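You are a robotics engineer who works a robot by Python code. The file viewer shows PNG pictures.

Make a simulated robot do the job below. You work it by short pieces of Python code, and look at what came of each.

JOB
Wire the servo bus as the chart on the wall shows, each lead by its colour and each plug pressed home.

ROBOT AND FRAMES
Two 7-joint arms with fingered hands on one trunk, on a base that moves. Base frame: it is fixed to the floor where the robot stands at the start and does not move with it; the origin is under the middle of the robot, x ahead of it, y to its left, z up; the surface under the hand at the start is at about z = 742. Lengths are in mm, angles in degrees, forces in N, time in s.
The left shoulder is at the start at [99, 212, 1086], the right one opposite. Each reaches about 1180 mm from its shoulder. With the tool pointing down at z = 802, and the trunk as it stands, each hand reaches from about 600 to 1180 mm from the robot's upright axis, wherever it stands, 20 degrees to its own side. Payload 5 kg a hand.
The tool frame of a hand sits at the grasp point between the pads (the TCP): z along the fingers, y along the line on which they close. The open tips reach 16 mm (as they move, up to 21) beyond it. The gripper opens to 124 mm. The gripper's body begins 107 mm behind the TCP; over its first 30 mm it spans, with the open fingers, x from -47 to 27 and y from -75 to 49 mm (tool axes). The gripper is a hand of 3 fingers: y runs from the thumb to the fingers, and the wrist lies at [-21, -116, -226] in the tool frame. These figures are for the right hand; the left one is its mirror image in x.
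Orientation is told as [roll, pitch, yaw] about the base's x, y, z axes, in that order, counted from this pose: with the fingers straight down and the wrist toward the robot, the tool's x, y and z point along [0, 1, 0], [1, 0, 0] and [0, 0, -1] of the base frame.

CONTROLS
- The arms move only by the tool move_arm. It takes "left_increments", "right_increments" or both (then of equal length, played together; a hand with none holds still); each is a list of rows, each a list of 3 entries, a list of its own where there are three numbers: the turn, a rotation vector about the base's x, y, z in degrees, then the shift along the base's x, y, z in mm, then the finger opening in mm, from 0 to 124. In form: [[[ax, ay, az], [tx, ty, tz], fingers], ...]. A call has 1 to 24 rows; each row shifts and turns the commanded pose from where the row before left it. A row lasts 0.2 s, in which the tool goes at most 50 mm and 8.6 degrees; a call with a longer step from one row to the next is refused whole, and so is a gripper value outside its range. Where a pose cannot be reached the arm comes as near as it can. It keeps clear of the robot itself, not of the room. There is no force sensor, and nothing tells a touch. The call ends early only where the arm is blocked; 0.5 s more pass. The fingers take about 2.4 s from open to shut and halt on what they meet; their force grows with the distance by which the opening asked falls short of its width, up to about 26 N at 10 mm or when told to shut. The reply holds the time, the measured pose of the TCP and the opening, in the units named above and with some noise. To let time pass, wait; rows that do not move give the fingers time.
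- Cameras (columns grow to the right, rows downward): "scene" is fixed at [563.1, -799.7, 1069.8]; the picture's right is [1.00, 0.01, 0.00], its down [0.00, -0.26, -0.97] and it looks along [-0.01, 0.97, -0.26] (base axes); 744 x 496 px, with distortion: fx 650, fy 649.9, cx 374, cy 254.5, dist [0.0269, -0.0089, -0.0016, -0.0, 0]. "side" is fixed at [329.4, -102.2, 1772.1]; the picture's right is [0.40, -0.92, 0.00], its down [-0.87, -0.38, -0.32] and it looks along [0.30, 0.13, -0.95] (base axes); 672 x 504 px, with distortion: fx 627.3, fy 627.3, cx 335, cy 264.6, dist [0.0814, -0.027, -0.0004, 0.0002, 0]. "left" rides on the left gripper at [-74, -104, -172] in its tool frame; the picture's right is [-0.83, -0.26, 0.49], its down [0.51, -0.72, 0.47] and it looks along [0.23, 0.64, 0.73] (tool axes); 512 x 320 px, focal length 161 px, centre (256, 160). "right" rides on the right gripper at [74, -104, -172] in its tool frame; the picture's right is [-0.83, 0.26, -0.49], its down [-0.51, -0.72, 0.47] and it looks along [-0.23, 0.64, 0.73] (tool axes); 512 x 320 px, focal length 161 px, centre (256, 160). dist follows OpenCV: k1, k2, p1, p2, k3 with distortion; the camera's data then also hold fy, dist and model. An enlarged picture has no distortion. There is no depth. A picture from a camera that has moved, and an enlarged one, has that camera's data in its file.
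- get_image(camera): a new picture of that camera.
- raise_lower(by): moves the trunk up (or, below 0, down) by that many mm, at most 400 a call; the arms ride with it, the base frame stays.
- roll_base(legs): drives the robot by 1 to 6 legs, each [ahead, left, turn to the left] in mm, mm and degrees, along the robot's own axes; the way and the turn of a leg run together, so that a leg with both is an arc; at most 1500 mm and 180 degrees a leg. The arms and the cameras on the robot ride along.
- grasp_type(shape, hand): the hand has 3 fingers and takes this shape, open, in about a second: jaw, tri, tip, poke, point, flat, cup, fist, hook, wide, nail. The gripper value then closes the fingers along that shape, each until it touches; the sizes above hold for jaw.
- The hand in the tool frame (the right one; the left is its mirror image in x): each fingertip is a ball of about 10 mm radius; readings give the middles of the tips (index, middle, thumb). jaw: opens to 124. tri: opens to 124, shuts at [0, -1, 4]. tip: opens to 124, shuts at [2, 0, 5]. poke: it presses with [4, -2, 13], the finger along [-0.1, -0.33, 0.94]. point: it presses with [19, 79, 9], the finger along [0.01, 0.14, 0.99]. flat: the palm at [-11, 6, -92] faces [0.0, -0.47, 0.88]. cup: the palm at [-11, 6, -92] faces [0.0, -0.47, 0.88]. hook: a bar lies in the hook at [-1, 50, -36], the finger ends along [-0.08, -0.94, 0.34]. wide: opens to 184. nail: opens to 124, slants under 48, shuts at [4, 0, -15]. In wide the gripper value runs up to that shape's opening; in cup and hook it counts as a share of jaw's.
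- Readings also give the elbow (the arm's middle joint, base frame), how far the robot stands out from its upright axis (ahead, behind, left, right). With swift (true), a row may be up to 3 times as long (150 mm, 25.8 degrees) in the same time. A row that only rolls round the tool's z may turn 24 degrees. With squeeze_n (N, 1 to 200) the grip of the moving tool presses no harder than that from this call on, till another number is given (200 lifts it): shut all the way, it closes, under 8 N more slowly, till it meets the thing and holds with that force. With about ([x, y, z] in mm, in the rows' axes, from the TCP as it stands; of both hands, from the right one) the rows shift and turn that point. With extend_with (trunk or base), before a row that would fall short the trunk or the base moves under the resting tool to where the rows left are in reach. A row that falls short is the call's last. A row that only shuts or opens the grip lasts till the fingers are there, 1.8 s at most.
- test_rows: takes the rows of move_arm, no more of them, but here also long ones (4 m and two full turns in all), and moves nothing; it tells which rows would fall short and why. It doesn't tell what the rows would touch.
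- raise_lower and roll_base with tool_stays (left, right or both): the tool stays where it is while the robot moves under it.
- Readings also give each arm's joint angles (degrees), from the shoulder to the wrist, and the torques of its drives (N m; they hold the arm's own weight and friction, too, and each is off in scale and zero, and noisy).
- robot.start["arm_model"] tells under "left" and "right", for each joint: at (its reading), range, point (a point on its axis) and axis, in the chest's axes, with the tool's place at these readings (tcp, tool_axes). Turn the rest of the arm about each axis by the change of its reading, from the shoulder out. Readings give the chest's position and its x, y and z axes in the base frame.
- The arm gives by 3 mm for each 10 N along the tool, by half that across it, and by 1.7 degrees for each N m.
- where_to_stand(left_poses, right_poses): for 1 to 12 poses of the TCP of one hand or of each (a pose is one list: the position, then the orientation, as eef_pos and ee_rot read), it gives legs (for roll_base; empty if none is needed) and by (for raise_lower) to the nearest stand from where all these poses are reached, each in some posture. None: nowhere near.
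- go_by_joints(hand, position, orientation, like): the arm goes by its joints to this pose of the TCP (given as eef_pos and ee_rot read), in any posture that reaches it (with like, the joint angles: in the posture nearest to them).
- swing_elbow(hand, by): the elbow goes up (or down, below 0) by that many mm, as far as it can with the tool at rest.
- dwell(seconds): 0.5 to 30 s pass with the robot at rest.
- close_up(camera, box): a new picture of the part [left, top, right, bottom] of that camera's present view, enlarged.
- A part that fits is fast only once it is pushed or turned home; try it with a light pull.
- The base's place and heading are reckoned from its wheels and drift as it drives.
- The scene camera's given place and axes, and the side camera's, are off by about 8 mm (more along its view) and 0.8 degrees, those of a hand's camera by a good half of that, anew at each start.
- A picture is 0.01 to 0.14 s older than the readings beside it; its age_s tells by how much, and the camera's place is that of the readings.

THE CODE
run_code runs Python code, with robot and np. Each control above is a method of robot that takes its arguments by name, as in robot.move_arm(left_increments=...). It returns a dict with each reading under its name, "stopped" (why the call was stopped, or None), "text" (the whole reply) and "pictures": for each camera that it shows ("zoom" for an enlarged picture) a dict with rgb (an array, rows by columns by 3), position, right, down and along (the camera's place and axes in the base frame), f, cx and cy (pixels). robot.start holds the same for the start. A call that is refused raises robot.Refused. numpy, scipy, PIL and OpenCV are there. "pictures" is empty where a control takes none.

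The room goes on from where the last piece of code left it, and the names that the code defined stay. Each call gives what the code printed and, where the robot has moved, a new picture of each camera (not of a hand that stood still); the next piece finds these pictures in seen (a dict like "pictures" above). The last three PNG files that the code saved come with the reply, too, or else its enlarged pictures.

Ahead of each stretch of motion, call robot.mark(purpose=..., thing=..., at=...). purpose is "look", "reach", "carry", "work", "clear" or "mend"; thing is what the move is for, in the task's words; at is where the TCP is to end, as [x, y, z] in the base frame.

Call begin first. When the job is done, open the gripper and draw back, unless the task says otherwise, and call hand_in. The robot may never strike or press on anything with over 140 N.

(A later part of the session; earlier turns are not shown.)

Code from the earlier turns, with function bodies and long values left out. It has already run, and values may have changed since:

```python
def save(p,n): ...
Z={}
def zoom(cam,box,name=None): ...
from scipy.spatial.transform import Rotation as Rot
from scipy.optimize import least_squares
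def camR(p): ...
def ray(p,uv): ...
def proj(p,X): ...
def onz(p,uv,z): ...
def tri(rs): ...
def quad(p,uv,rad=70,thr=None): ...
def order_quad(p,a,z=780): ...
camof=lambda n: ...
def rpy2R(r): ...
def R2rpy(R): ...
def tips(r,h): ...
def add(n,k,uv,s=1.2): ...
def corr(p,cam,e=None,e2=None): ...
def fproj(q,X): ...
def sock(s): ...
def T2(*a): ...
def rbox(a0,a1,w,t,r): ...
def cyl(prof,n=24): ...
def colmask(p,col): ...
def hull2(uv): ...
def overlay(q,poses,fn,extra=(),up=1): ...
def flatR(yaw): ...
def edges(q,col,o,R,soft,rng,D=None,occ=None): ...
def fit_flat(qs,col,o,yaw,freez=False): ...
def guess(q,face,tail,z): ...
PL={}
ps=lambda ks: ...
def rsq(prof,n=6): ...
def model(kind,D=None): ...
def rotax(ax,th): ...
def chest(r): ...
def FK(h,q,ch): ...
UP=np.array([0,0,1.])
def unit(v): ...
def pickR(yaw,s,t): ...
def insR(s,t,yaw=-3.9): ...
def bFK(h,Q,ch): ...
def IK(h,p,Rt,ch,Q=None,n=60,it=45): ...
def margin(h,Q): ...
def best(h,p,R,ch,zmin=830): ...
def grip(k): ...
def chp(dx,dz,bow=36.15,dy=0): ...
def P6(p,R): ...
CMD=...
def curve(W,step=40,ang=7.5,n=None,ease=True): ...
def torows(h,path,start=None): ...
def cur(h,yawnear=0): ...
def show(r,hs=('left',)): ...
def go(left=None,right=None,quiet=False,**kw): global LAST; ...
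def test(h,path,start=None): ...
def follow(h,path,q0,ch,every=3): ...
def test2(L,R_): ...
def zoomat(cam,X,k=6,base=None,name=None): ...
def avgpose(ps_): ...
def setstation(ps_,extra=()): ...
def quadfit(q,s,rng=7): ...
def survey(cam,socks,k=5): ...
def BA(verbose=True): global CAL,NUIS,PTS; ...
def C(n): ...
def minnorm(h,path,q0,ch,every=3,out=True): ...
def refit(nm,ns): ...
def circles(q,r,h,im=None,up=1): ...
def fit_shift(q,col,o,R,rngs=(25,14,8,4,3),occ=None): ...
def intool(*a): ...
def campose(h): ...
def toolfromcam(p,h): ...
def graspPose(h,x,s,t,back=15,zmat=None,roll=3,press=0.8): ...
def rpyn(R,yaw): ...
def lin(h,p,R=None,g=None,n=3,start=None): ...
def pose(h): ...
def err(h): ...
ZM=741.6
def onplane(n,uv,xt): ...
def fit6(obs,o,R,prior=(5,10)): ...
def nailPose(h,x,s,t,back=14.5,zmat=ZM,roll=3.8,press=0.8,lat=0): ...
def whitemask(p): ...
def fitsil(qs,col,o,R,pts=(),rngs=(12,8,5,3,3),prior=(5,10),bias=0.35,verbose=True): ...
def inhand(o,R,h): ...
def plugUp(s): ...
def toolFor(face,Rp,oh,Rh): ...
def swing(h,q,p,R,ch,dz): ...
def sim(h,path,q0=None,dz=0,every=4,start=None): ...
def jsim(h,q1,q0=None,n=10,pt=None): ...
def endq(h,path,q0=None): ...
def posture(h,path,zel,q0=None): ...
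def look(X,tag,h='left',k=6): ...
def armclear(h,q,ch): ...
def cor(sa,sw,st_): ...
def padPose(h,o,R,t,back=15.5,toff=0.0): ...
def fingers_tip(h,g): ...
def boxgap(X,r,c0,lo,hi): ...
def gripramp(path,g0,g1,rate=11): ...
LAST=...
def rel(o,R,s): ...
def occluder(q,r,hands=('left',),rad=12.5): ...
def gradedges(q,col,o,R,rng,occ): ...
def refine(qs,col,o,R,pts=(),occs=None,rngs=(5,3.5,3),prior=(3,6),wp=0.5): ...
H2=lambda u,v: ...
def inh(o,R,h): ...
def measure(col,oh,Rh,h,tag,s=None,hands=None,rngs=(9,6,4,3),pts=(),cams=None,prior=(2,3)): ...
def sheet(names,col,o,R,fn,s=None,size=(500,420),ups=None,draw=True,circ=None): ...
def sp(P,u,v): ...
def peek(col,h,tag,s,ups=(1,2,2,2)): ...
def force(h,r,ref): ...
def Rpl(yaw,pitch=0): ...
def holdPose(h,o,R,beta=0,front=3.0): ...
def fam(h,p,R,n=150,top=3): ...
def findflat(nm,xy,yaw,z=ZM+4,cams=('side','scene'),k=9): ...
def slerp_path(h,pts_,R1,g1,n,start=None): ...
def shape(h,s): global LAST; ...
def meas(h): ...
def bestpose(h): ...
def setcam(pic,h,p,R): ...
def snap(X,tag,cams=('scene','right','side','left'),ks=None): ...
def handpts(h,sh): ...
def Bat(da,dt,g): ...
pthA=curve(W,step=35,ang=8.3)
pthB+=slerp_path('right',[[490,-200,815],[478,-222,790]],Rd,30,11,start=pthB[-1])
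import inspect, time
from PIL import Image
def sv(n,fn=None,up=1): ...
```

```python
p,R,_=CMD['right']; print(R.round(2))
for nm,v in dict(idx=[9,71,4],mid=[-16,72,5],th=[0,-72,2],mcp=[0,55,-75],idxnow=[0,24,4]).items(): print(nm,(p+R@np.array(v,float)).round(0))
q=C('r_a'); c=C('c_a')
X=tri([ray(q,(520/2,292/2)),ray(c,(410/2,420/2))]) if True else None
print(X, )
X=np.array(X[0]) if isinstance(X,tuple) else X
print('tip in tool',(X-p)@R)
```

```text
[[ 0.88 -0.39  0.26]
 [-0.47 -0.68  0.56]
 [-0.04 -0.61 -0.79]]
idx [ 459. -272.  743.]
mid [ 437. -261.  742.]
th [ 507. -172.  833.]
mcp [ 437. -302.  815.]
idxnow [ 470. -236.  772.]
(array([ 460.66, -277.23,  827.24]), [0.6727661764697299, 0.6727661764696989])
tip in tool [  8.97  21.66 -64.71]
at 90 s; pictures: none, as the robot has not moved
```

```python
W=[cur('right',-120),[492,-217,790,0,16,-112,58],[502,-214,774,0,-6,-102,90]]
pth=curve(W)
print(len(pth)); print(test('right',pth)); sim('right',pth,every=2)
for p,R,g in pth: print((p+R@np.array([5,g/2+10,4])).round(0),(p+R@np.array([0,-g/2-10,2])).round(0),round(g))
```

```text
8
right hand would fall short: row 3, 4, 5, 6, 7 (row 3: joint 6, 7 at its end (1 is at the shoulder); short by 4.0 mm and 6.0 degrees; another posture of the arm reaches the last pose; with extend_with the robot looks for a place from which the rows are in reach)
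right fingertips at the last pose, as now bent (base frame): [[498.0, -238.0, 770.0], [492.0, -201.0, 828.0], [508.0, -189.0, 767.0]]
0 [ 481. -221.  790.] [  38.   46.  -25.  134.   52. -115.  168.] elb [ 166. -546.  900.] wr [ 456. -242. 1042.] (125, 304)
1 no IK
[ 475. -241.  771.] [ 492. -200.  804.] 35
[ 478. -245.  772.] [ 498. -194.  803.] 43
[ 481. -249.  773.] [ 503. -187.  801.] 51
[ 483. -253.  776.] [ 507. -181.  798.] 59
[ 486. -258.  777.] [ 510. -174.  793.] 68
[ 490. -263.  777.] [ 512. -168.  783.] 77
[ 494. -267.  776.] [ 513. -163.  772.] 86
[ 495. -269.  776.] [ 513. -161.  766.] 90
at 90 s; pictures: scene, side
```

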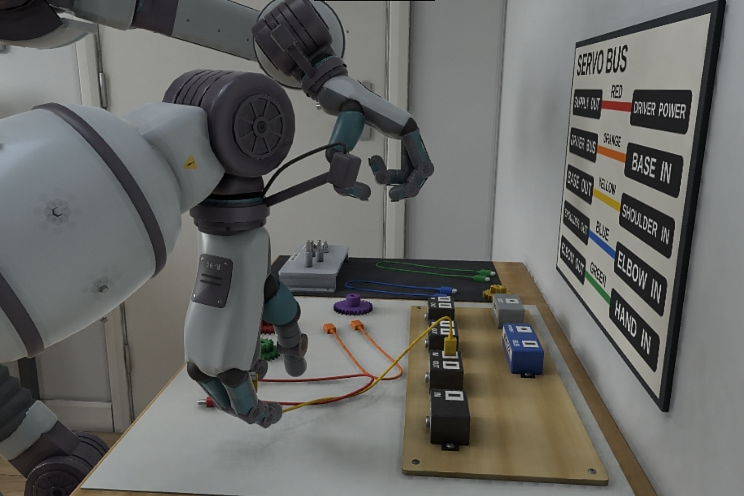

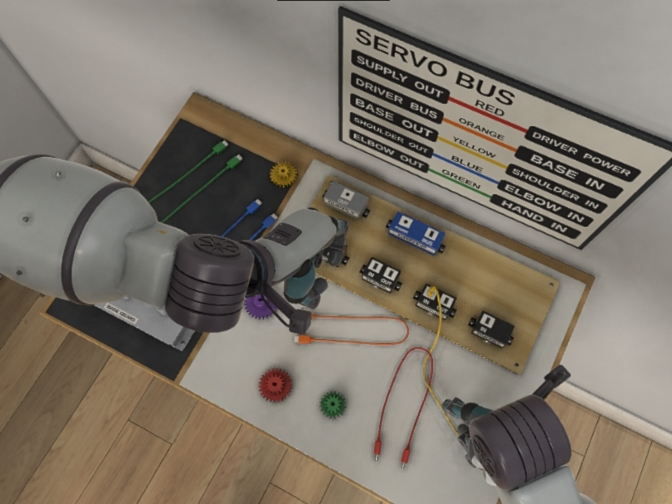

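```python
W=[cur('right',-120),[480,-219,790,0,22,-92,58],[470,-212,776,0,-4,-55,90]]
pth=curve(W)
print(len(pth)); print(test('right',pth)); sim('right',pth,every=2)
for p,R,g in pth: print((p+R@np.array([5,g/2+10,4])).round(0),(p+R@np.array([0,-g/2-10,2])).round(0),round(g))
```

```text
12
every row is in reach
right fingertips at the last pose, as now bent (base frame): [[485.0, -231.0, 772.0], [455.0, -213.0, 830.0], [456.0, -191.0, 770.0]]
0 [ 479. -222.  790.] [  35.   44.  -21.  134.   51. -115.  162.] elb [ 150. -538.  888.] wr [ 452. -252. 1041.] (119, 307)
2 [ 480. -220.  790.] [  46.   50.  -36.  133.   52. -115.  159.] elb [ 201. -565.  933.] wr [ 460. -223. 1044.] (143, 301)
4 no IK
[ 474. -241.  771.] [ 489. -201.  804.] 34
[ 476. -245.  770.] [ 488. -196.  805.] 41
[ 478. -248.  770.] [ 487. -191.  804.] 47
[ 481. -251.  771.] [ 484. -186.  804.] 53
[ 484. -254.  772.] [ 481. -182.  803.] 59
[ 488. -256.  773.] [ 476. -178.  800.] 64
[ 491. -258.  773.] [ 471. -174.  797.] 69
[ 495. -259.  774.] [ 465. -171.  792.] 74
[ 498. -259.  774.] [ 458. -169.  787.] 79
[ 502. -258.  775.] [ 450. -168.  781.] 84
[ 505. -256.  775.] [ 442. -167.  774.] 88
[ 506. -254.  776.] [ 439. -167.  770.] 90
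at 90 s; pictures: scene, side
```

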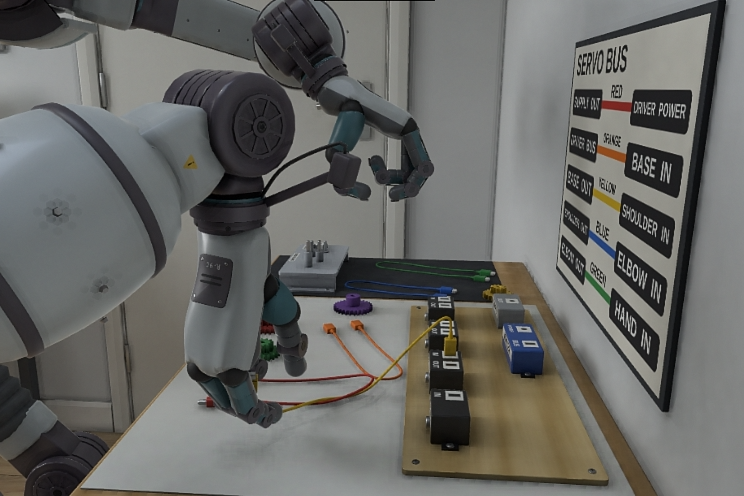

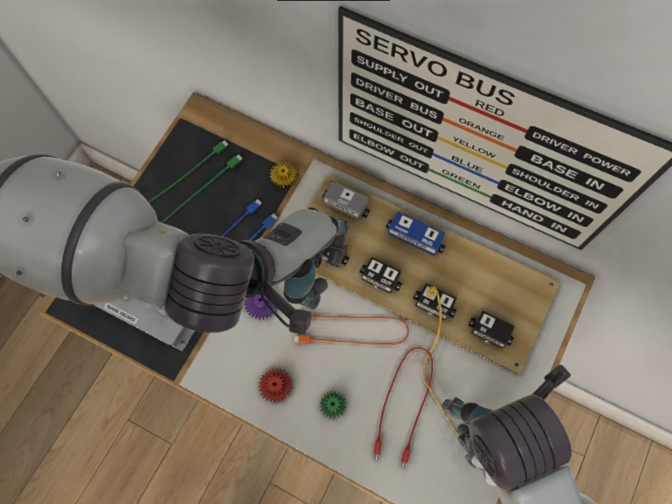

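```python
robot.mark(purpose='mend',thing='yellow lead, loose plug',at=[470,-212,776])
r=go(right=pth)
```

```text
right t 92.5 [ 470.4 -213.3  775.5] [0.2, -4.4, -55.3] err [ 0.4 -1.3 -0.5] [-0.21 -0.39 -0.29] w 82.5 [[-0.1, 52.4, 4.4], [-13.1, -4.7, -55.9], [0.1, -53.0, 2.9]]
   q [95.2, 48.6, -107.1, 138.0, 32.6, -115.6, 147.4] elbow [383.5, -548.0, 1088.0] tq [24.94, 5.13, 10.49, 9.58, -0.91, -1.21, 0.1]
at 93 s; pictures: scene, right, side
```

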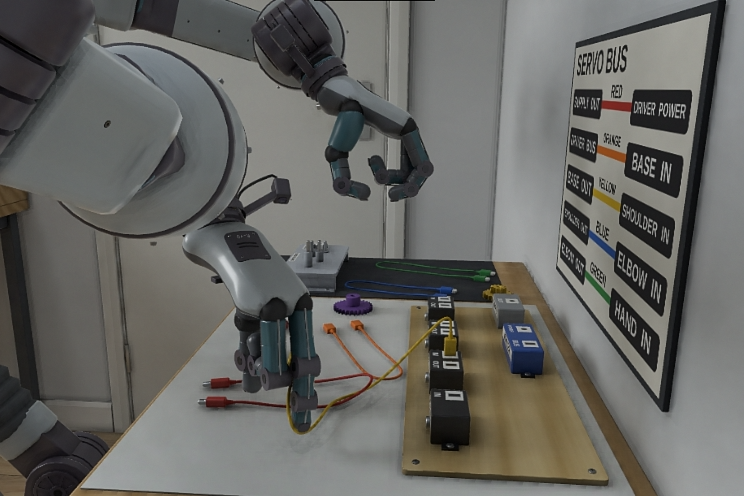

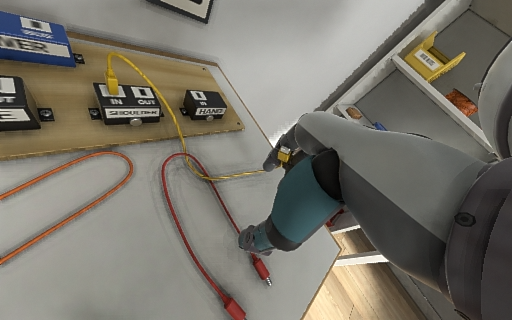

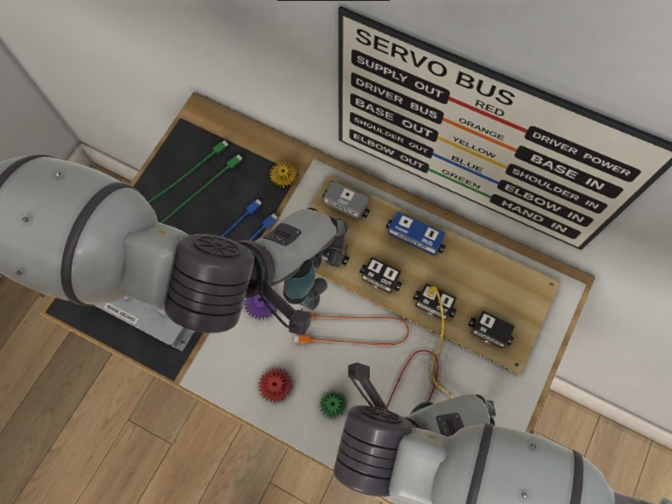

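```python
zoom('scene',[215,300,365,440],'c_a'); 
zoom('right',[240,120,330,195],'r_a')
sv('c_a',up=2);sv('r_a',up=2)
r=robot.get_image(camera='left'); Image.fromarray(r['pictures']['left']['rgb']).resize((1024,640),Image.LANCZOS).save('/tmp/l.png')
```

```text
at 93 s; pictures: c_a.png, r_a.png, l.png
```

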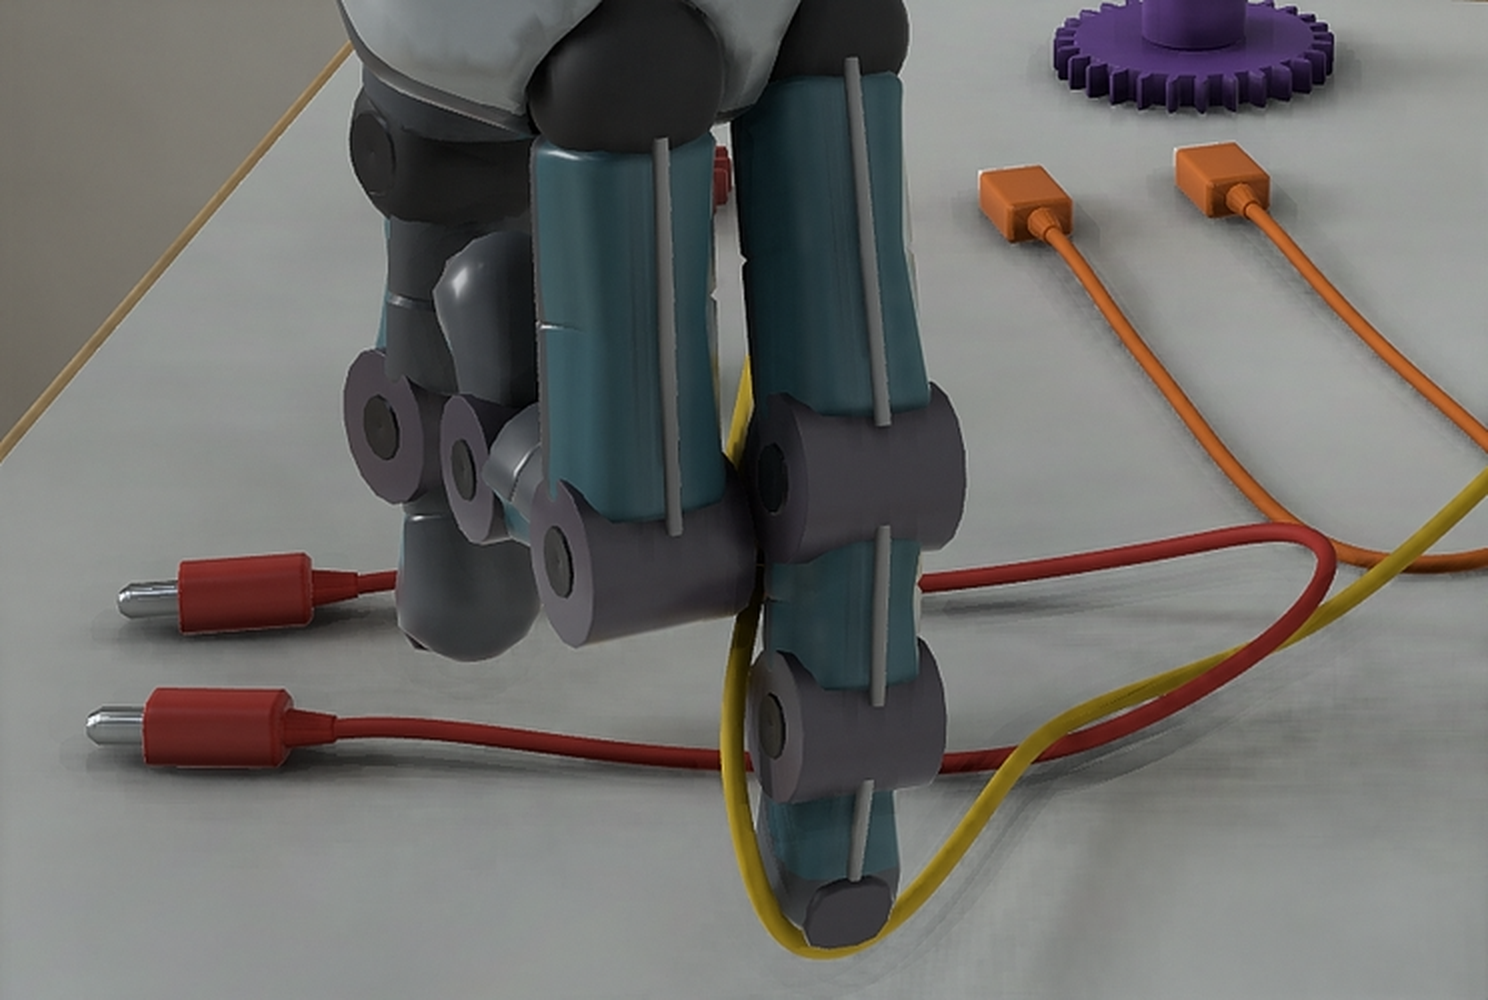

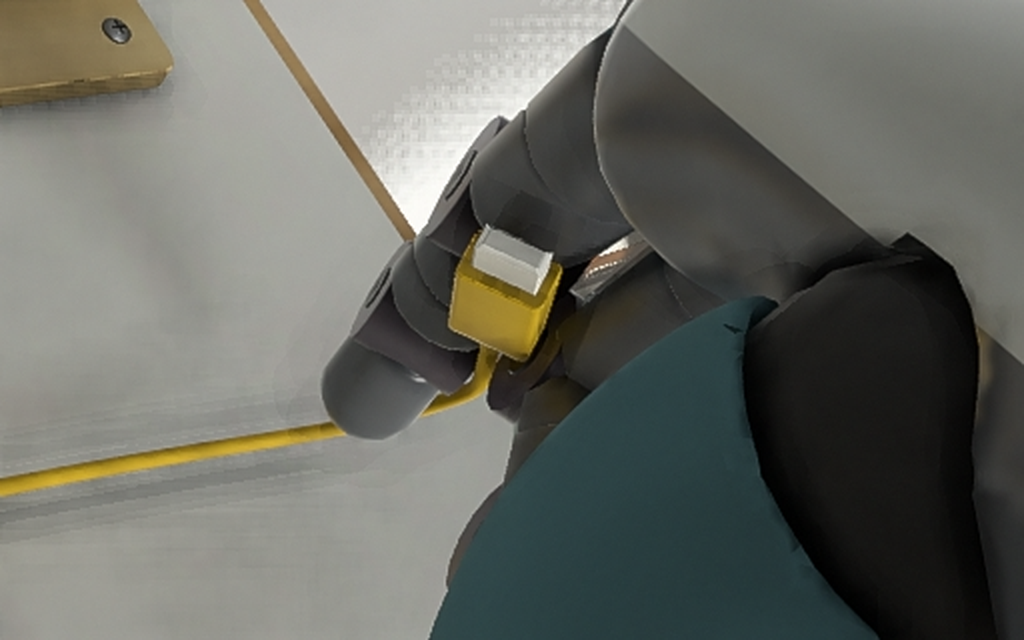

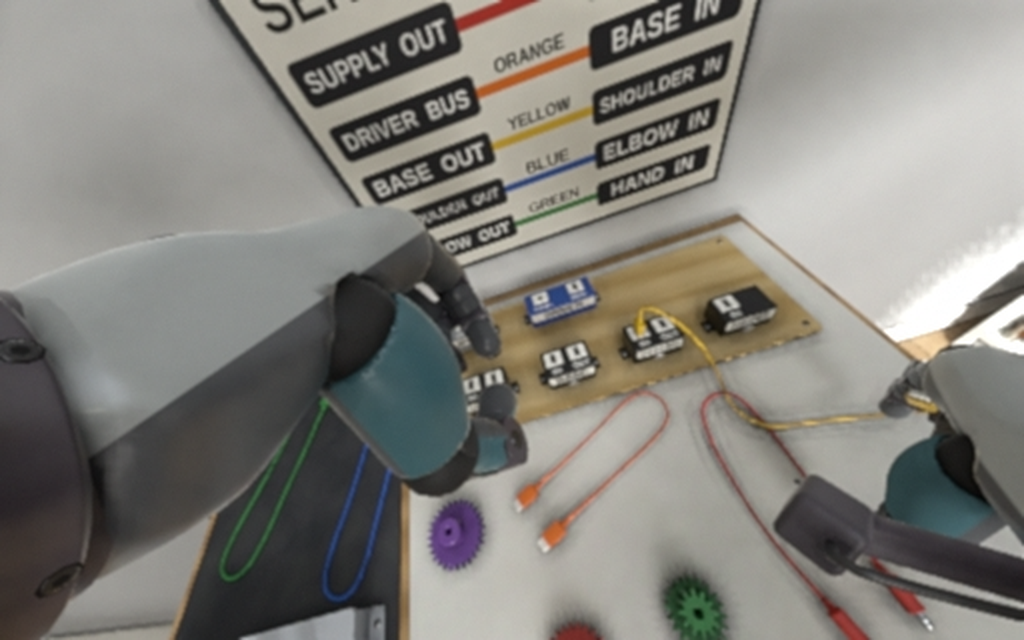

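```python
robot.mark(purpose='mend',thing='yellow lead, loose plug',at=[470,-212,776])
shape('right','jaw')
zoom('scene',[215,320,365,460],'c_a'); sv('c_a',up=1.5)
```

```text
at 94 s; pictures: scene, right, side, c_a.png
```

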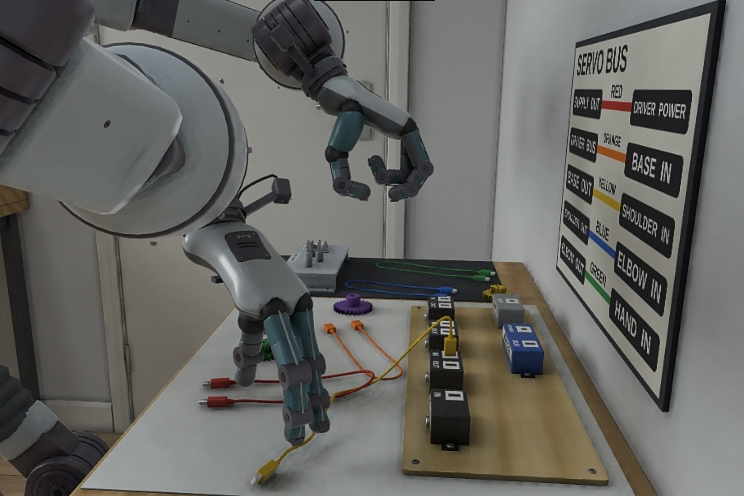

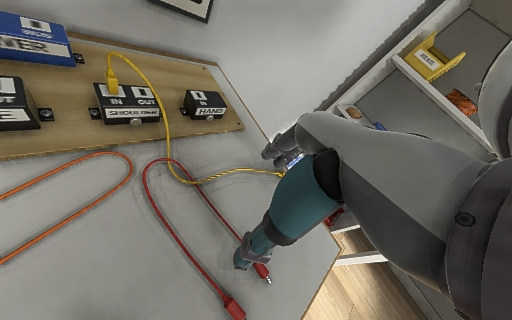

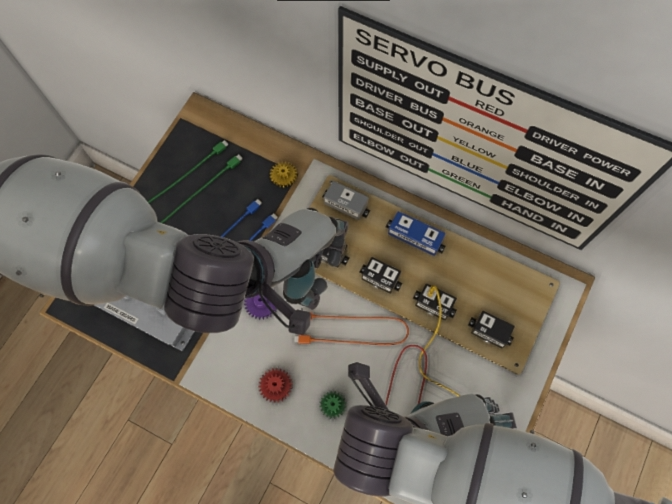

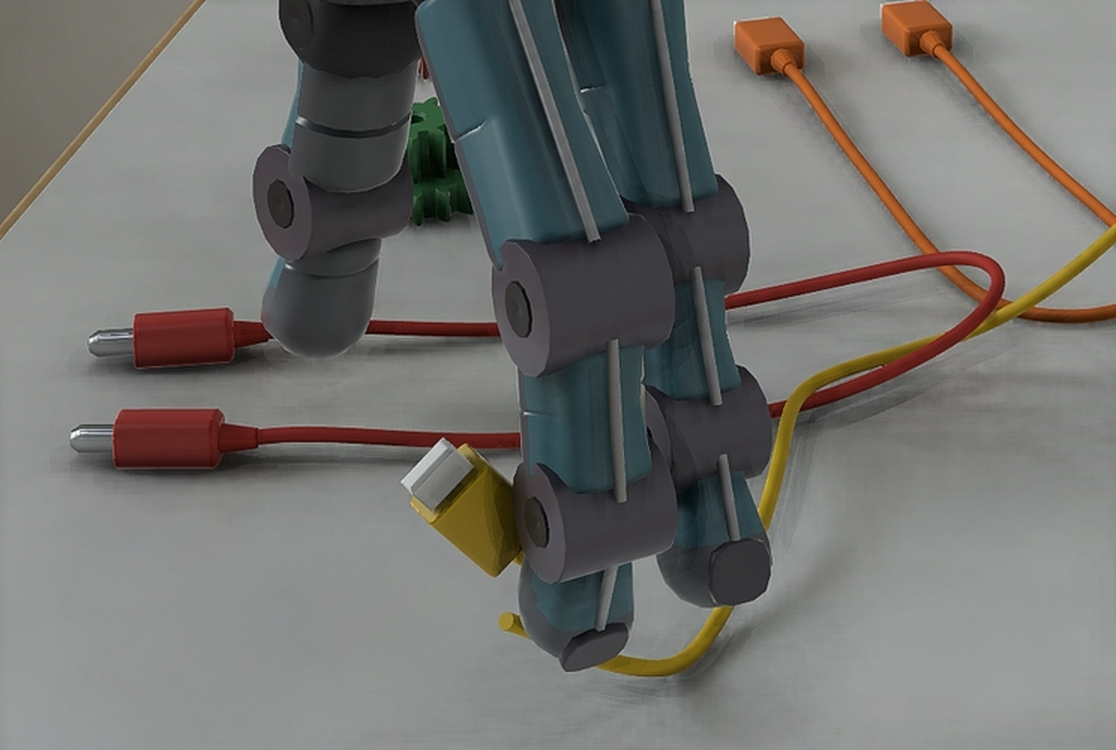

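```python
zoom('scene',[225,400,365,496],'c_a'); sv('c_a',up=1.5)
c=C('c_a')
print(PL.keys(), PL.get('Y1'))
```

```text
dict_keys(['Y1', 'Y2', 'R1', 'R2', 'O1', 'O2', 'G1', 'G2', 'B1', 'B2']) ('yellow', array([ 433.89, -241.99,  745.56, -141.64]))
at 96 s; pictures: c_a.png
```

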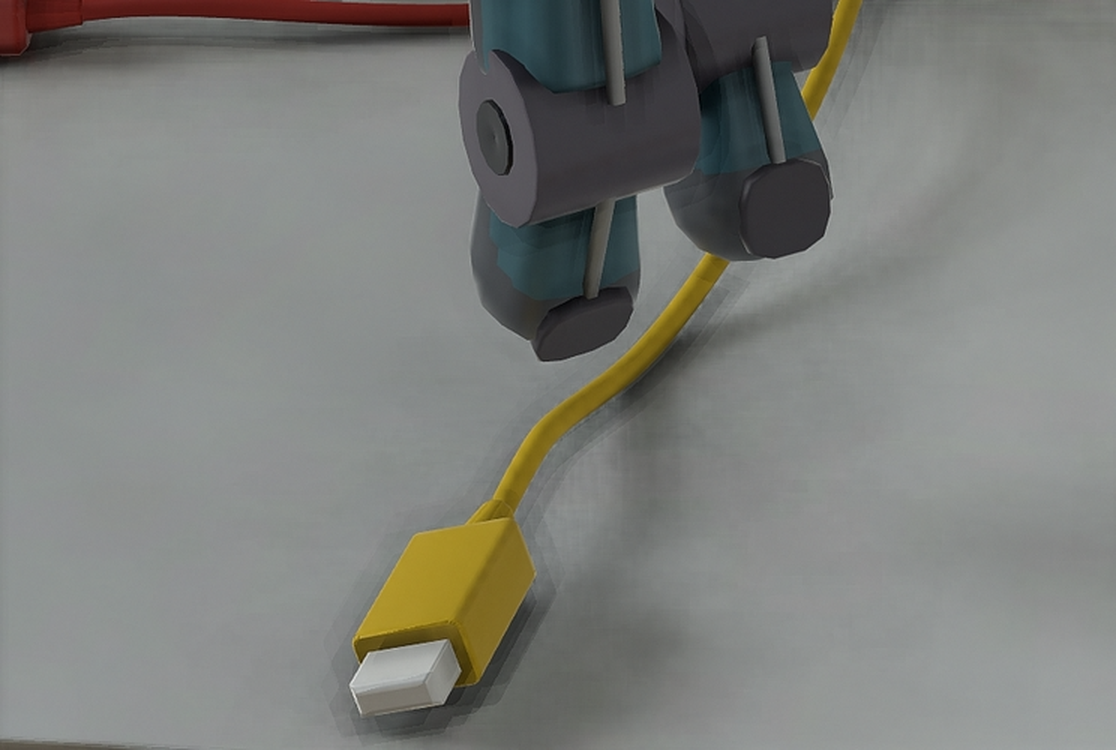

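```python
def fitground(obs,o,R,col,zg=ZM,prior=(15,30),wz=4):
    M=np.vstack(model(col)[:2])
    def f(x):
        Rr=Rot.from_rotvec(np.radians(x[3:])).as_matrix()@R
        return np.r_[np.concatenate([fproj(q,o+x[:3]+Rr@np.array(P,float))[0]-uv for q,P,uv in obs]),wz*((o+x[:3]+M@Rr.T)[:,2].min()-zg),x[:3]/prior[0],x[3:]/prior[1]]
    s=least_squares(f,np.zeros(6),loss='soft_l1',f_scale=2); x=s.x
    return o+x[:3],Rot.from_rotvec(np.radians(x[3:])).as_matrix()@R,s.fun[:-6]
def ypr(R): return Rot.from_matrix(R).as_euler('ZYX',degrees=True).round(1)
c=C('c_a'); u=lambda a,b:np.array([a,b])/1.5
o0=onz(c,u(412,660),747); R0=flatR(-110)
obs=[(c,cor(1,-1,1),u(355,640)),(c,cor(1,1,1),u(457,622)),(c,cor(1,1,-1),u(477,682)),(c,cor(-1,-1,1),u(415,533)),(c,cor(-1,1,1),u(513,517)),(c,cor(-1,1,-1),u(537,573))]
o,R,res=fitground(obs,o0,R0,'yellow'); print(o,ypr(R),res.round(1))
for uv in [(500,510),(525,460),(560,420),(620,378),(680,312),(715,265)]: print(onz(c,u(*uv),743.6).round(1),onz(c,u(*uv),748).round(1))
Image.fromarray(overlay(c,[('yellow',o,R)],None,up=2)).save('/tmp/ov.png')
zoom('right',[150,130,310,230],'r_a'); sv('r_a',up=2)
```

```text
[ 486.14 -319.69  747.03] [-100.7    1.6   17.8] [ 0.2 -0.2 -0.7  0.5  0.7 -0.3  0.7  0.2  0.4 -0.5 -1.5  0.3  0.1]
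[ 490.5 -285.3  743.6] [ 491.5 -292.3  748. ]
[ 492.  -275.1  743.6] [ 493.  -282.2  748. ]
[ 495.  -266.6  743.6] [ 496.  -273.8  748. ]
[ 501.  -257.4  743.6] [ 501.9 -264.7  748. ]
[ 506.6 -242.3  743.6] [ 507.4 -249.9  748. ]
[ 509.9 -231.2  743.6] [ 510.6 -238.9  748. ]
at 98 s; pictures: ov.png, r_a.png
```

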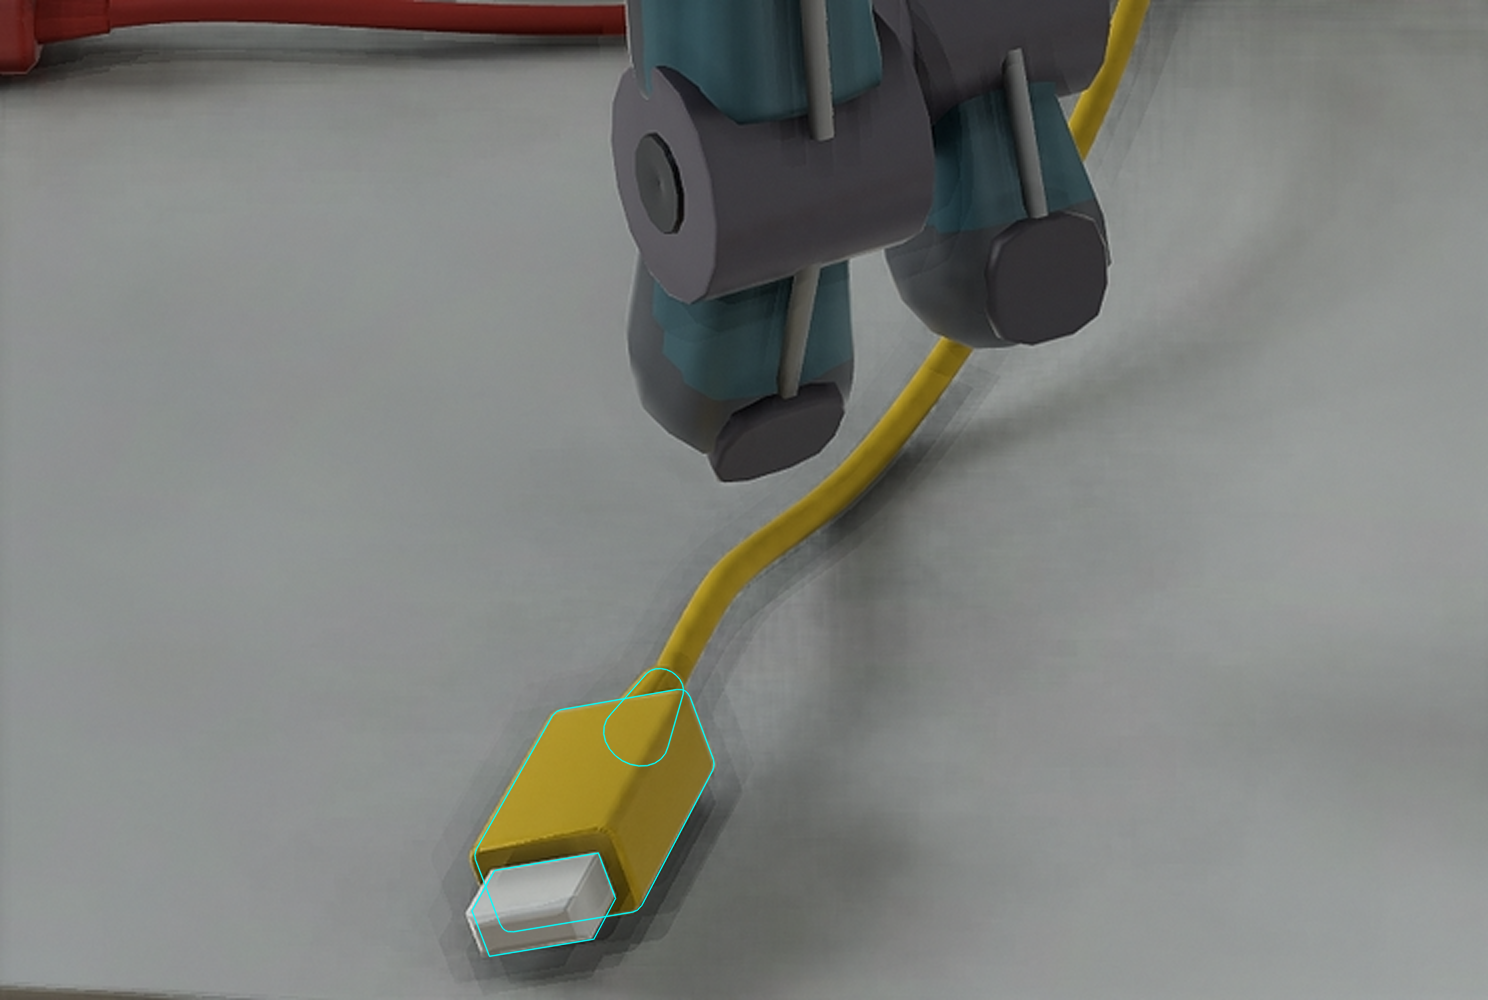

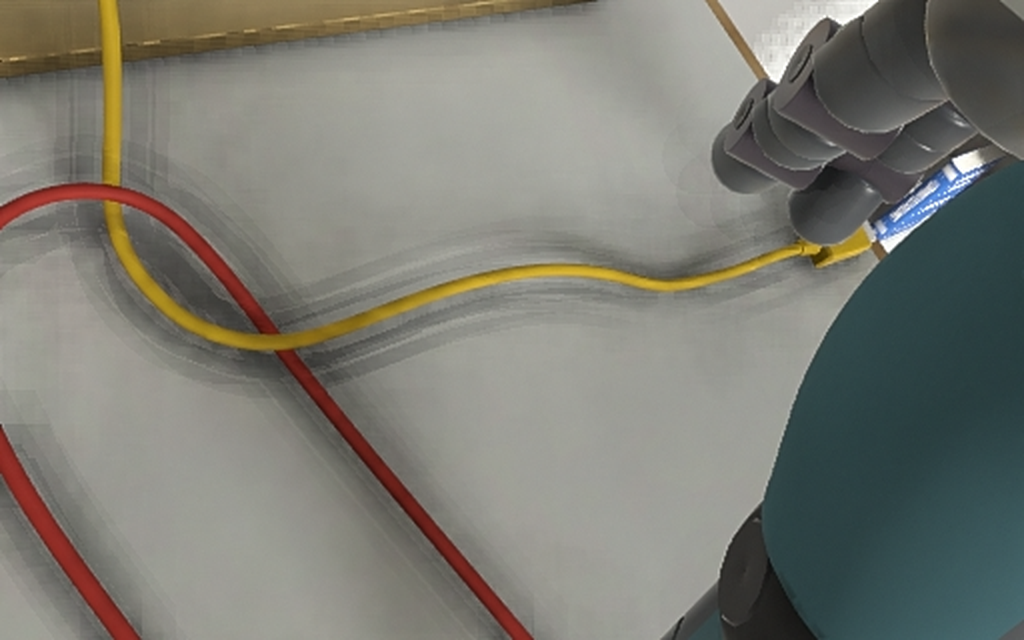

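```python
ra=C('r_a'); 
# lead by two views
cs=[onz(ra,np.array(uv)/2,743.6).round(1) for uv in [(800,248),(740,270),(670,286),(620,277),(560,270),(480,280),(400,306)]]
print(cs)
xs=np.array([508.3,-236.5,743.6,-107.])
pB,RB=nailPose('left',xs,+1,0,back=0); print(pB,R2rpy(RB))
hov=pB+UP*22
eB=R2rpy(RB)
WL=[cur('left',0),[545,-110,880,-8,-2,-8,22],[*(hov+[0,6,35]),*eB,22],[*hov,*eB,22]]
WR=[cur('right',-55),[474,-250,820,4,-3,-45,124],[485,-390,850,20,0,-10,124]]
pL=curve(WL,step=36); pR=curve(WR)
print(len(pL),len(pR)); print(test2(pL,pR))
sim('left',pL); sim('right',pR)
```

```text
[array([ 494.5, -297.7,  743.6]), array([ 497.1, -272.5,  743.6]), array([ 501.9, -248.3,  743.6]), array([ 509.6, -236.3,  743.6]), array([ 517.5, -222. ,  743.6]), array([ 523.1, -201.5,  743.6]), array([ 524.7, -181.2,  743.6])]
[ 511.18 -233.09  736.87] [-178.7    -3.57  -37.04]
49 32
left hand would fall short: row 11, 12, 13, 14, 15, 16, 17 (row 11: the arm would meet the other arm; short by 9.0 mm and 15.0 degrees; the last pose is in reach with the trunk moved by 100.0 mm; with extend_with the robot looks for a place from which the rows are in reach)
right hand would fall short: row 5, 6, 7, 8, 9, 10, 11, 12, 13, 14, 15, 16, 17 (row 5: joint 7 at its end (1 is at the shoulder); short by 2.0 mm and 13.0 degrees; another posture of the arm reaches the last pose; with extend_with the robot looks for a place from which the rows are in reach)
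left fingertips at the last pose, as now bent (base frame): [[529.0, -243.0, 775.0], [508.0, -218.0, 816.0], [489.0, -229.0, 775.0]]
right fingertips at the last pose, as now bent (base frame): [[543.0, -433.0, 841.0], [555.0, -413.0, 850.0], [423.0, -356.0, 859.0]]
0 [569.  26. 920.] [100.  50. -87. 137.  39. -73.  98.] elb [ 392.  558. 1131.] wr [ 459.  120. 1129.] (243, 325)
4 [566.   1. 916.] [ 89.  58. -82. 133.  42. -44. 105.] elb [ 327.  598. 1098.] wr [ 480.  183. 1071.] (194, 308)
8 [562. -24. 910.] [ 75.  58. -77. 125.  41. -13. 113.] elb [ 286.  600. 1043.] wr [487. 212. 968.] (106, 304)
12 [558. -48. 903.] [ 63.  51. -75. 114.  43.  17. 118.] elb [271. 559. 963.] wr [482. 188. 846.] (-14, 307)
16 [553. -72. 895.] [ 56.  38. -77. 101.  44.  44. 126.] elb [273. 478. 883.] wr [469. 108. 737.] (-70, 315)
20 [548. -95. 886.] [ 52.  22. -76.  88.  46.  68. 136.] elb [266. 361. 816.] wr [451. -13. 666.] (-70, 325)
24 [ 543. -117.  877.] [ 48.   7. -73.  76.  51.  87. 149.] elb [250. 234. 784.] wr [ 429. -149.  652.] (-70, 337)
28 [ 538. -134.  871.] [ 45.  -5. -70.  73.  59.  99. 165.] elb [227. 137. 781.] wr [ 402. -262.  698.] (-70, 357)
31 no IK
0 [ 470. -212.  776.] [  95.   49. -109.  140.   28. -115.  149.] elb [ 382. -552. 1089.] wr [ 361. -122.  987.] (174, 346)
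2 no IK
at 98 s; pictures: scene, side
```

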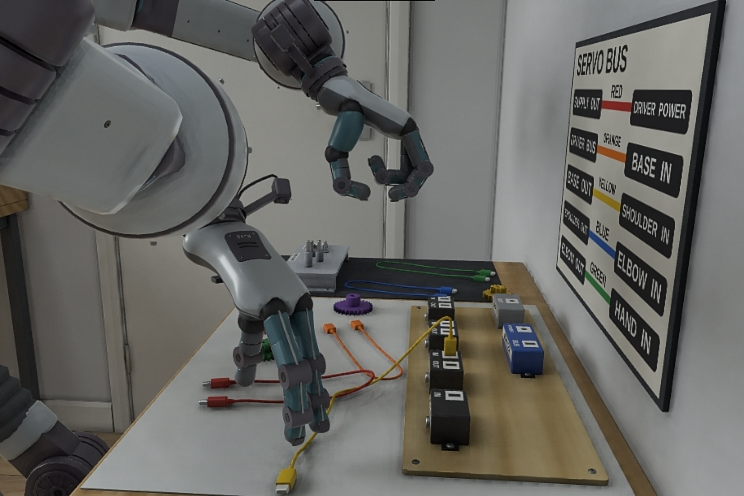

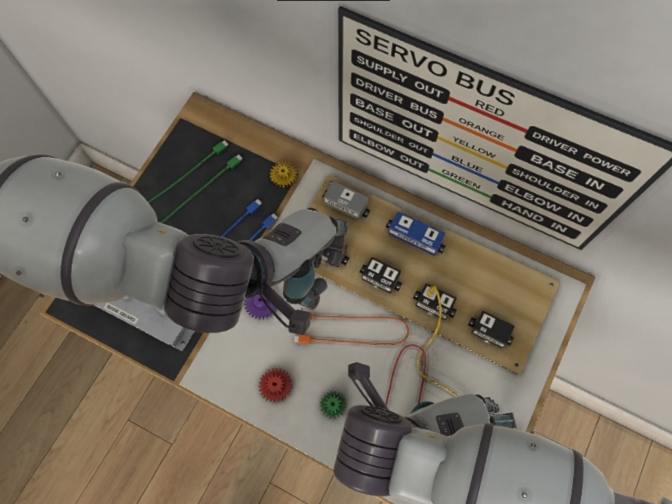

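```python
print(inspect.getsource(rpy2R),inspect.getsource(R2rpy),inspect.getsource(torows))
R0=np.array([[0,1,0],[1,0,0],[0,0,-1.]]).T
print(R2rpy(CMD['right'][1]),LAST['right_ee_rot'])
import types, copy
used=set()
def _names(co):
    s=set(co.co_names)
    for c_ in co.co_consts:
        if isinstance(c_,types.CodeType): s|=_names(c_)
    return s
for n_,f_ in list(globals().items()):
    if isinstance(f_,types.FunctionType) and f_.__globals__ is globals() and n_!='_names': used|=_names(f_.__code__)
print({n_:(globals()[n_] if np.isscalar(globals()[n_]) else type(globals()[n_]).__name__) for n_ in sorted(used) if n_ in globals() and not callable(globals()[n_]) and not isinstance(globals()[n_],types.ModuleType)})
```

```text
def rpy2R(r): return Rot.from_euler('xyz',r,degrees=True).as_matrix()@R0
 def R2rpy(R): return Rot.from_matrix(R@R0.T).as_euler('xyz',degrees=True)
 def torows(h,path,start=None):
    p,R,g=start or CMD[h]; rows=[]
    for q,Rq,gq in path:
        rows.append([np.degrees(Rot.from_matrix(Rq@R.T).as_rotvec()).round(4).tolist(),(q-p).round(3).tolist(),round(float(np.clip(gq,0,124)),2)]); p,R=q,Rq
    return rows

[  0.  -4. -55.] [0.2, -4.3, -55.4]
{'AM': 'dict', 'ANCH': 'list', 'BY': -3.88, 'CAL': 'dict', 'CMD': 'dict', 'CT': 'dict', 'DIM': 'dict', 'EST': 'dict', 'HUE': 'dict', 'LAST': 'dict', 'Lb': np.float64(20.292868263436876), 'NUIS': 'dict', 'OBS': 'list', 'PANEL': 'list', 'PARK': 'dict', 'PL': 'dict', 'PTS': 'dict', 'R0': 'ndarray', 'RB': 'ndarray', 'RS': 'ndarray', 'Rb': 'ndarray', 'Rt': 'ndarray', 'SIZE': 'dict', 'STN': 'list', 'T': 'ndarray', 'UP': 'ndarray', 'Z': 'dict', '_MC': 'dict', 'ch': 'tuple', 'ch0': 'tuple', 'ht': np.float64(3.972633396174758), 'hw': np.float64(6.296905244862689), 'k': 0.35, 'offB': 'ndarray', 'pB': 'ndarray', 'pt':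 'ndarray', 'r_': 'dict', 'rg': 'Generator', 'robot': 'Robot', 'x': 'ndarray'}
at 98 s; pictures: none, as the robot has not moved
```

```python
import dis
def gl(co):
    s={i.argval for i in dis.get_instructions(co) if i.opname in('LOAD_GLOBAL','LOAD_NAME')}
    for c_ in co.co_consts:
        if isinstance(c_,types.CodeType): s|=gl(c_)
    return s
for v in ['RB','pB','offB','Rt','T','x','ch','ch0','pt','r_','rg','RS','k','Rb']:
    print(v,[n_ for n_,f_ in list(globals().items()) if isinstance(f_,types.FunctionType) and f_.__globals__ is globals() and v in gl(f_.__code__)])
KEEP={n_:copy.deepcopy(globals()[n_]) for n_ in ['R0','UP','Rb','k','Lb','hw','ht','BY','ZM','RS']}
FUN={n_:f_ for n_,f_ in list(globals().items()) if isinstance(f_,types.FunctionType) and n_ in ['go','lin','curve','cur','C','sock','pose','meas','err','force','test','sim','shape','show','model','ray','tri','onz','zoom','snap','sheet','sp','cor','rel','chest','margin','proj','corr','swing']}
def guard():
    for n_,v in KEEP.items():
        if not np.array_equal(globals()[n_],v): print('RESTORED',n_); globals()[n_]=copy.deepcopy(v)
    for n_,f_ in FUN.items():
        if globals()[n_] is not f_: print('RESTORED',n_); globals()[n_]=f_
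```

```text
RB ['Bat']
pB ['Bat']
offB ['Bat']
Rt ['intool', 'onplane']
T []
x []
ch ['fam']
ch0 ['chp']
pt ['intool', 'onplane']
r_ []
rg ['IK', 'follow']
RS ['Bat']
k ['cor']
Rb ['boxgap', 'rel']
at 98 s; pictures: none, as the robot has not moved
```

```python
guard()
zoom('scene',[225,400,365,496],'c_a'); zoom('right',[150,130,310,230],'r_a')
c=C('c_a'); ra=C('r_a')
o,R=refine([c],'yellow',o,R,prior=(0.5,2)); print(o,ypr(R))
xs=np.array([508.8,-236.5,743.6,-110.])
pS,RSc=nailPose('left',xs,+1,0,back=0); eS=R2rpy(RSc); print(pS,eS)
hov=pS+UP*22
WL=[cur('left',0),[545,-110,880,-8,-2,-8,22],[*(hov+[0,6,35]),*eS,22],[*hov,*eS,22]]
WR=[cur('right',-55),[474,-250,820,4,-3,-45,124],[485,-390,850,20,0,-10,124]]
pL=curve(WL,step=36); pR=curve(WR)
print(len(pL),len(pR)); print(test2(pL,pR))
sim('left',pL); sim('right',pR)
```

```text
n [18] med 0.36 sd [0.2  0.44 0.33 0.98 2.08 1.51]
[ 486.1  -319.61  747.16] [-103.5    0.3   17.6]
[ 511.86 -233.25  736.87] [  0.   -3.8 -20. ]
11 8
left hand would fall short: row 6, 7, 8, 9, 10, 11 (row 6: the arm would meet the other arm; short by 8.0 mm and 1.0 degrees; the last pose is in reach with the trunk moved by 100.0 mm; with extend_with the robot looks for a place from which the rows are in reach)
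right hand would fall short: row 2, 3, 4, 5, 6, 7, 8 (row 2: joint 4 at its end (1 is at the shoulder); short by 12.0 mm and 2.0 degrees; another posture of the arm reaches the last pose; with extend_with the robot looks for a place from which the rows are in reach)
left fingertips at the last pose, as now bent (base frame): [[529.0, -244.0, 775.0], [509.0, -218.0, 816.0], [490.0, -228.0, 775.0]]
right fingertips at the last pose, as now bent (base frame): [[557.0, -393.0, 848.0], [553.0, -416.0, 839.0], [415.0, -377.0, 847.0]]
0 [567.  10. 917.] [102.  46. -89. 136.  37. -79.  98.] elb [ 420.  530. 1131.] wr [ 452.   88. 1130.] (244, 318)
4 [ 544. -115.  878.] [101.  26. -94. 129.  32. -88.  98.] elb [ 500.  391. 1098.] wr [ 429.  -46. 1094.] (210, 285)
8 [ 513. -222.  806.] [  99.   11. -102.  119.   25.  -88.   93.] elb [ 523.  266. 1067.] wr [ 397. -157. 1023.] (189, 264)
10 [ 512. -233.  759.] [  96.    9. -105.  115.   22.  -85.   94.] elb [ 514.  253. 1043.] wr [ 397. -169.  976.] (159, 272)
worst (table, wall, joint) [159. 264.   8.]
0 [ 471. -225.  795.] [  98.   53. -108.  141.   31. -112.  143.] elb [ 368. -572. 1111.] wr [ 370. -140. 1012.] (199, 346)
1 no IK
at 98 s; pictures: scene, side, 384_zoom.png, 385_zoom.png
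```

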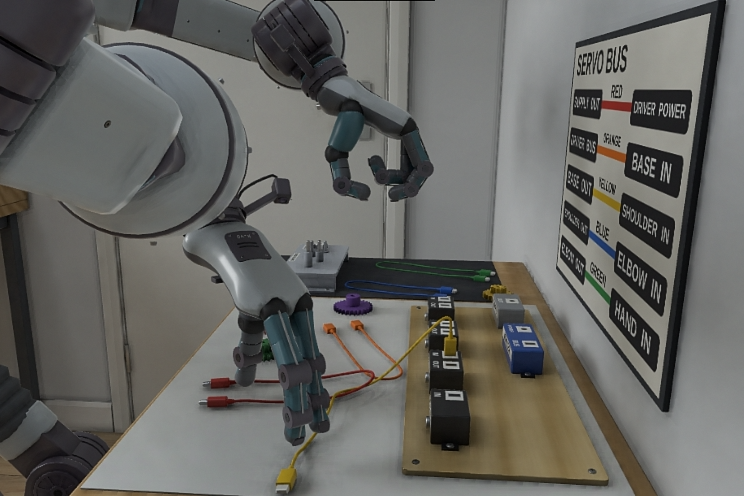

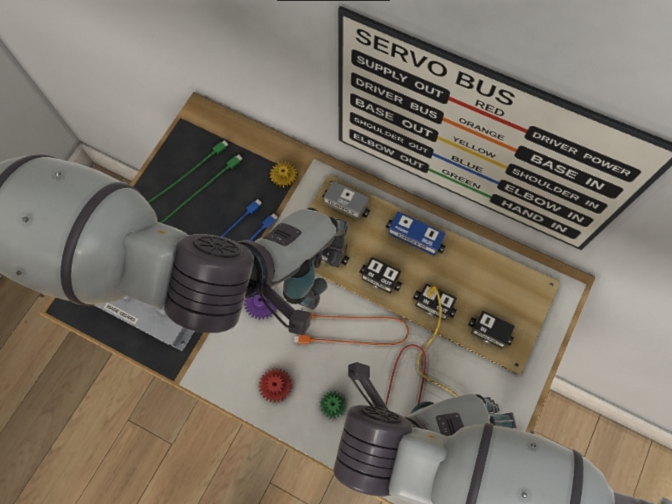

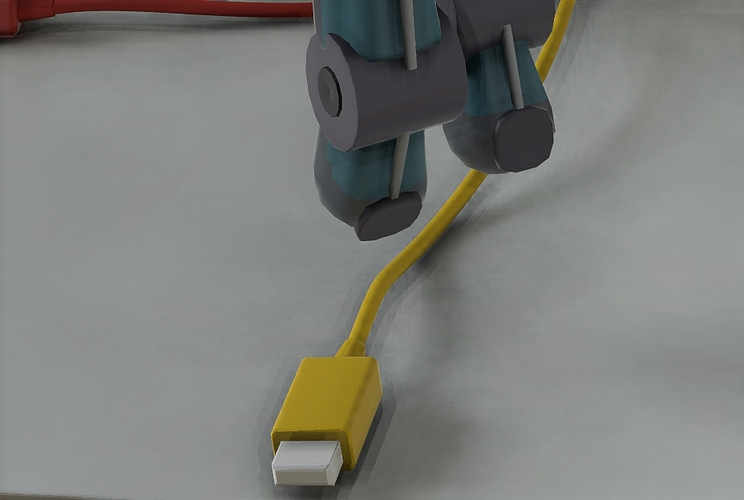

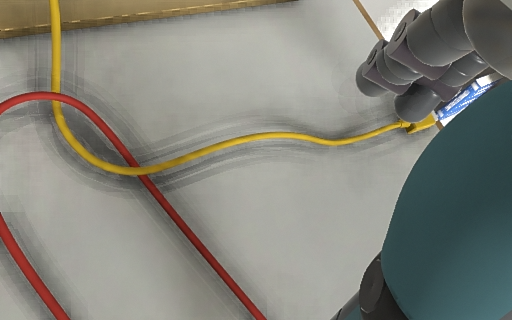

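```python
guard()
o,R,res=fitground([(c,cor(1,-1,1),np.array([273,432])),(c,cor(1,1,1),np.array([347,432])),(c,cor(1,1,-1),np.array([354,470])),(c,cor(-1,-1,1),np.array([304,357])),(c,cor(-1,1,1),np.array([376,357])),(c,cor(-1,1,-1),np.array([382,397]))],o,flatR(-100),'yellow'); print(o,ypr(R),res.round(1))
WL=[cur('left',0),[550,-70,890,-10,-2,-6,22],[*(hov+[0,8,40]),*eS,22],[*hov,*eS,22]]
WR=[cur('right',-55),[500,-255,806,6,-2,-42,124],[545,-385,858,16,0,-5,124]]
pL=curve(WL,step=32); pR=curve(WR)
print(len(pL),len(pR)); print(test2(pL,pR))
sim('left',pL); sim('right',pR,every=2)
```

```text
[ 492.06 -321.1   746.07] [-96.5   2.5   5.7] [ 1.4  0.  -0.1 -0.5 -1.2  0.6  1.4  1.1 -0.4  0.3 -0.8 -1.6  0.1]
12 9
every row is in reach
left fingertips at the last pose, as now bent (base frame): [[529.0, -244.0, 775.0], [509.0, -218.0, 816.0], [490.0, -228.0, 775.0]]
right fingertips at the last pose, as now bent (base frame): [[617.0, -382.0, 856.0], [615.0, -405.0, 848.0], [474.0, -378.0, 855.0]]
0 [567.  13. 916.] [102.  46. -89. 137.  37. -79.  97.] elb [ 417.  532. 1130.] wr [ 451.   90. 1129.] (243, 320)
4 [ 543. -100.  878.] [101.  29. -94. 131.  31. -87.  98.] elb [ 492.  409. 1098.] wr [ 427.  -29. 1094.] (209, 291)
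8 [ 515. -205.  825.] [ 100.   13. -100.  121.   27.  -89.   93.] elb [ 523.  285. 1075.] wr [ 400. -140. 1042.] (198, 266)
11 [ 512. -233.  759.] [  96.    9. -104.  115.   22.  -85.   94.] elb [ 513.  254. 1041.] wr [ 397. -169.  976.] (158, 273)
worst (table, wall, joint) [158. 266.   7.]
0 [ 479. -223.  785.] [  97.   52. -108.  140.   30. -111.  143.] elb [ 369. -570. 1108.] wr [ 377. -140. 1002.] (189, 343)
2 [ 504. -263.  810.] [ 103.   66. -111.  143.   23.  -92.  128.] elb [ 290. -635. 1160.] wr [ 379. -221. 1028.] (215, 371)
4 [ 523. -306.  831.] [ 108.   79. -111.  141.   22.  -70.  111.] elb [ 191. -676. 1195.] wr [ 388. -308. 1047.] (234, 367)
6 [ 538. -351.  849.] [ 111.   89. -110.  136.   32.  -48.   88.] elb [ 111. -690. 1213.] wr [ 406. -396. 1062.] (249, 343)
8 [ 545. -385.  858.] [ 112.   94. -108.  130.   49.  -37.   65.] elb [  77. -691. 1218.] wr [ 422. -457. 1069.] (261, 322)
worst (table, wall, joint) [189. 322.   1.]
at 98 s; pictures: scene, side
```

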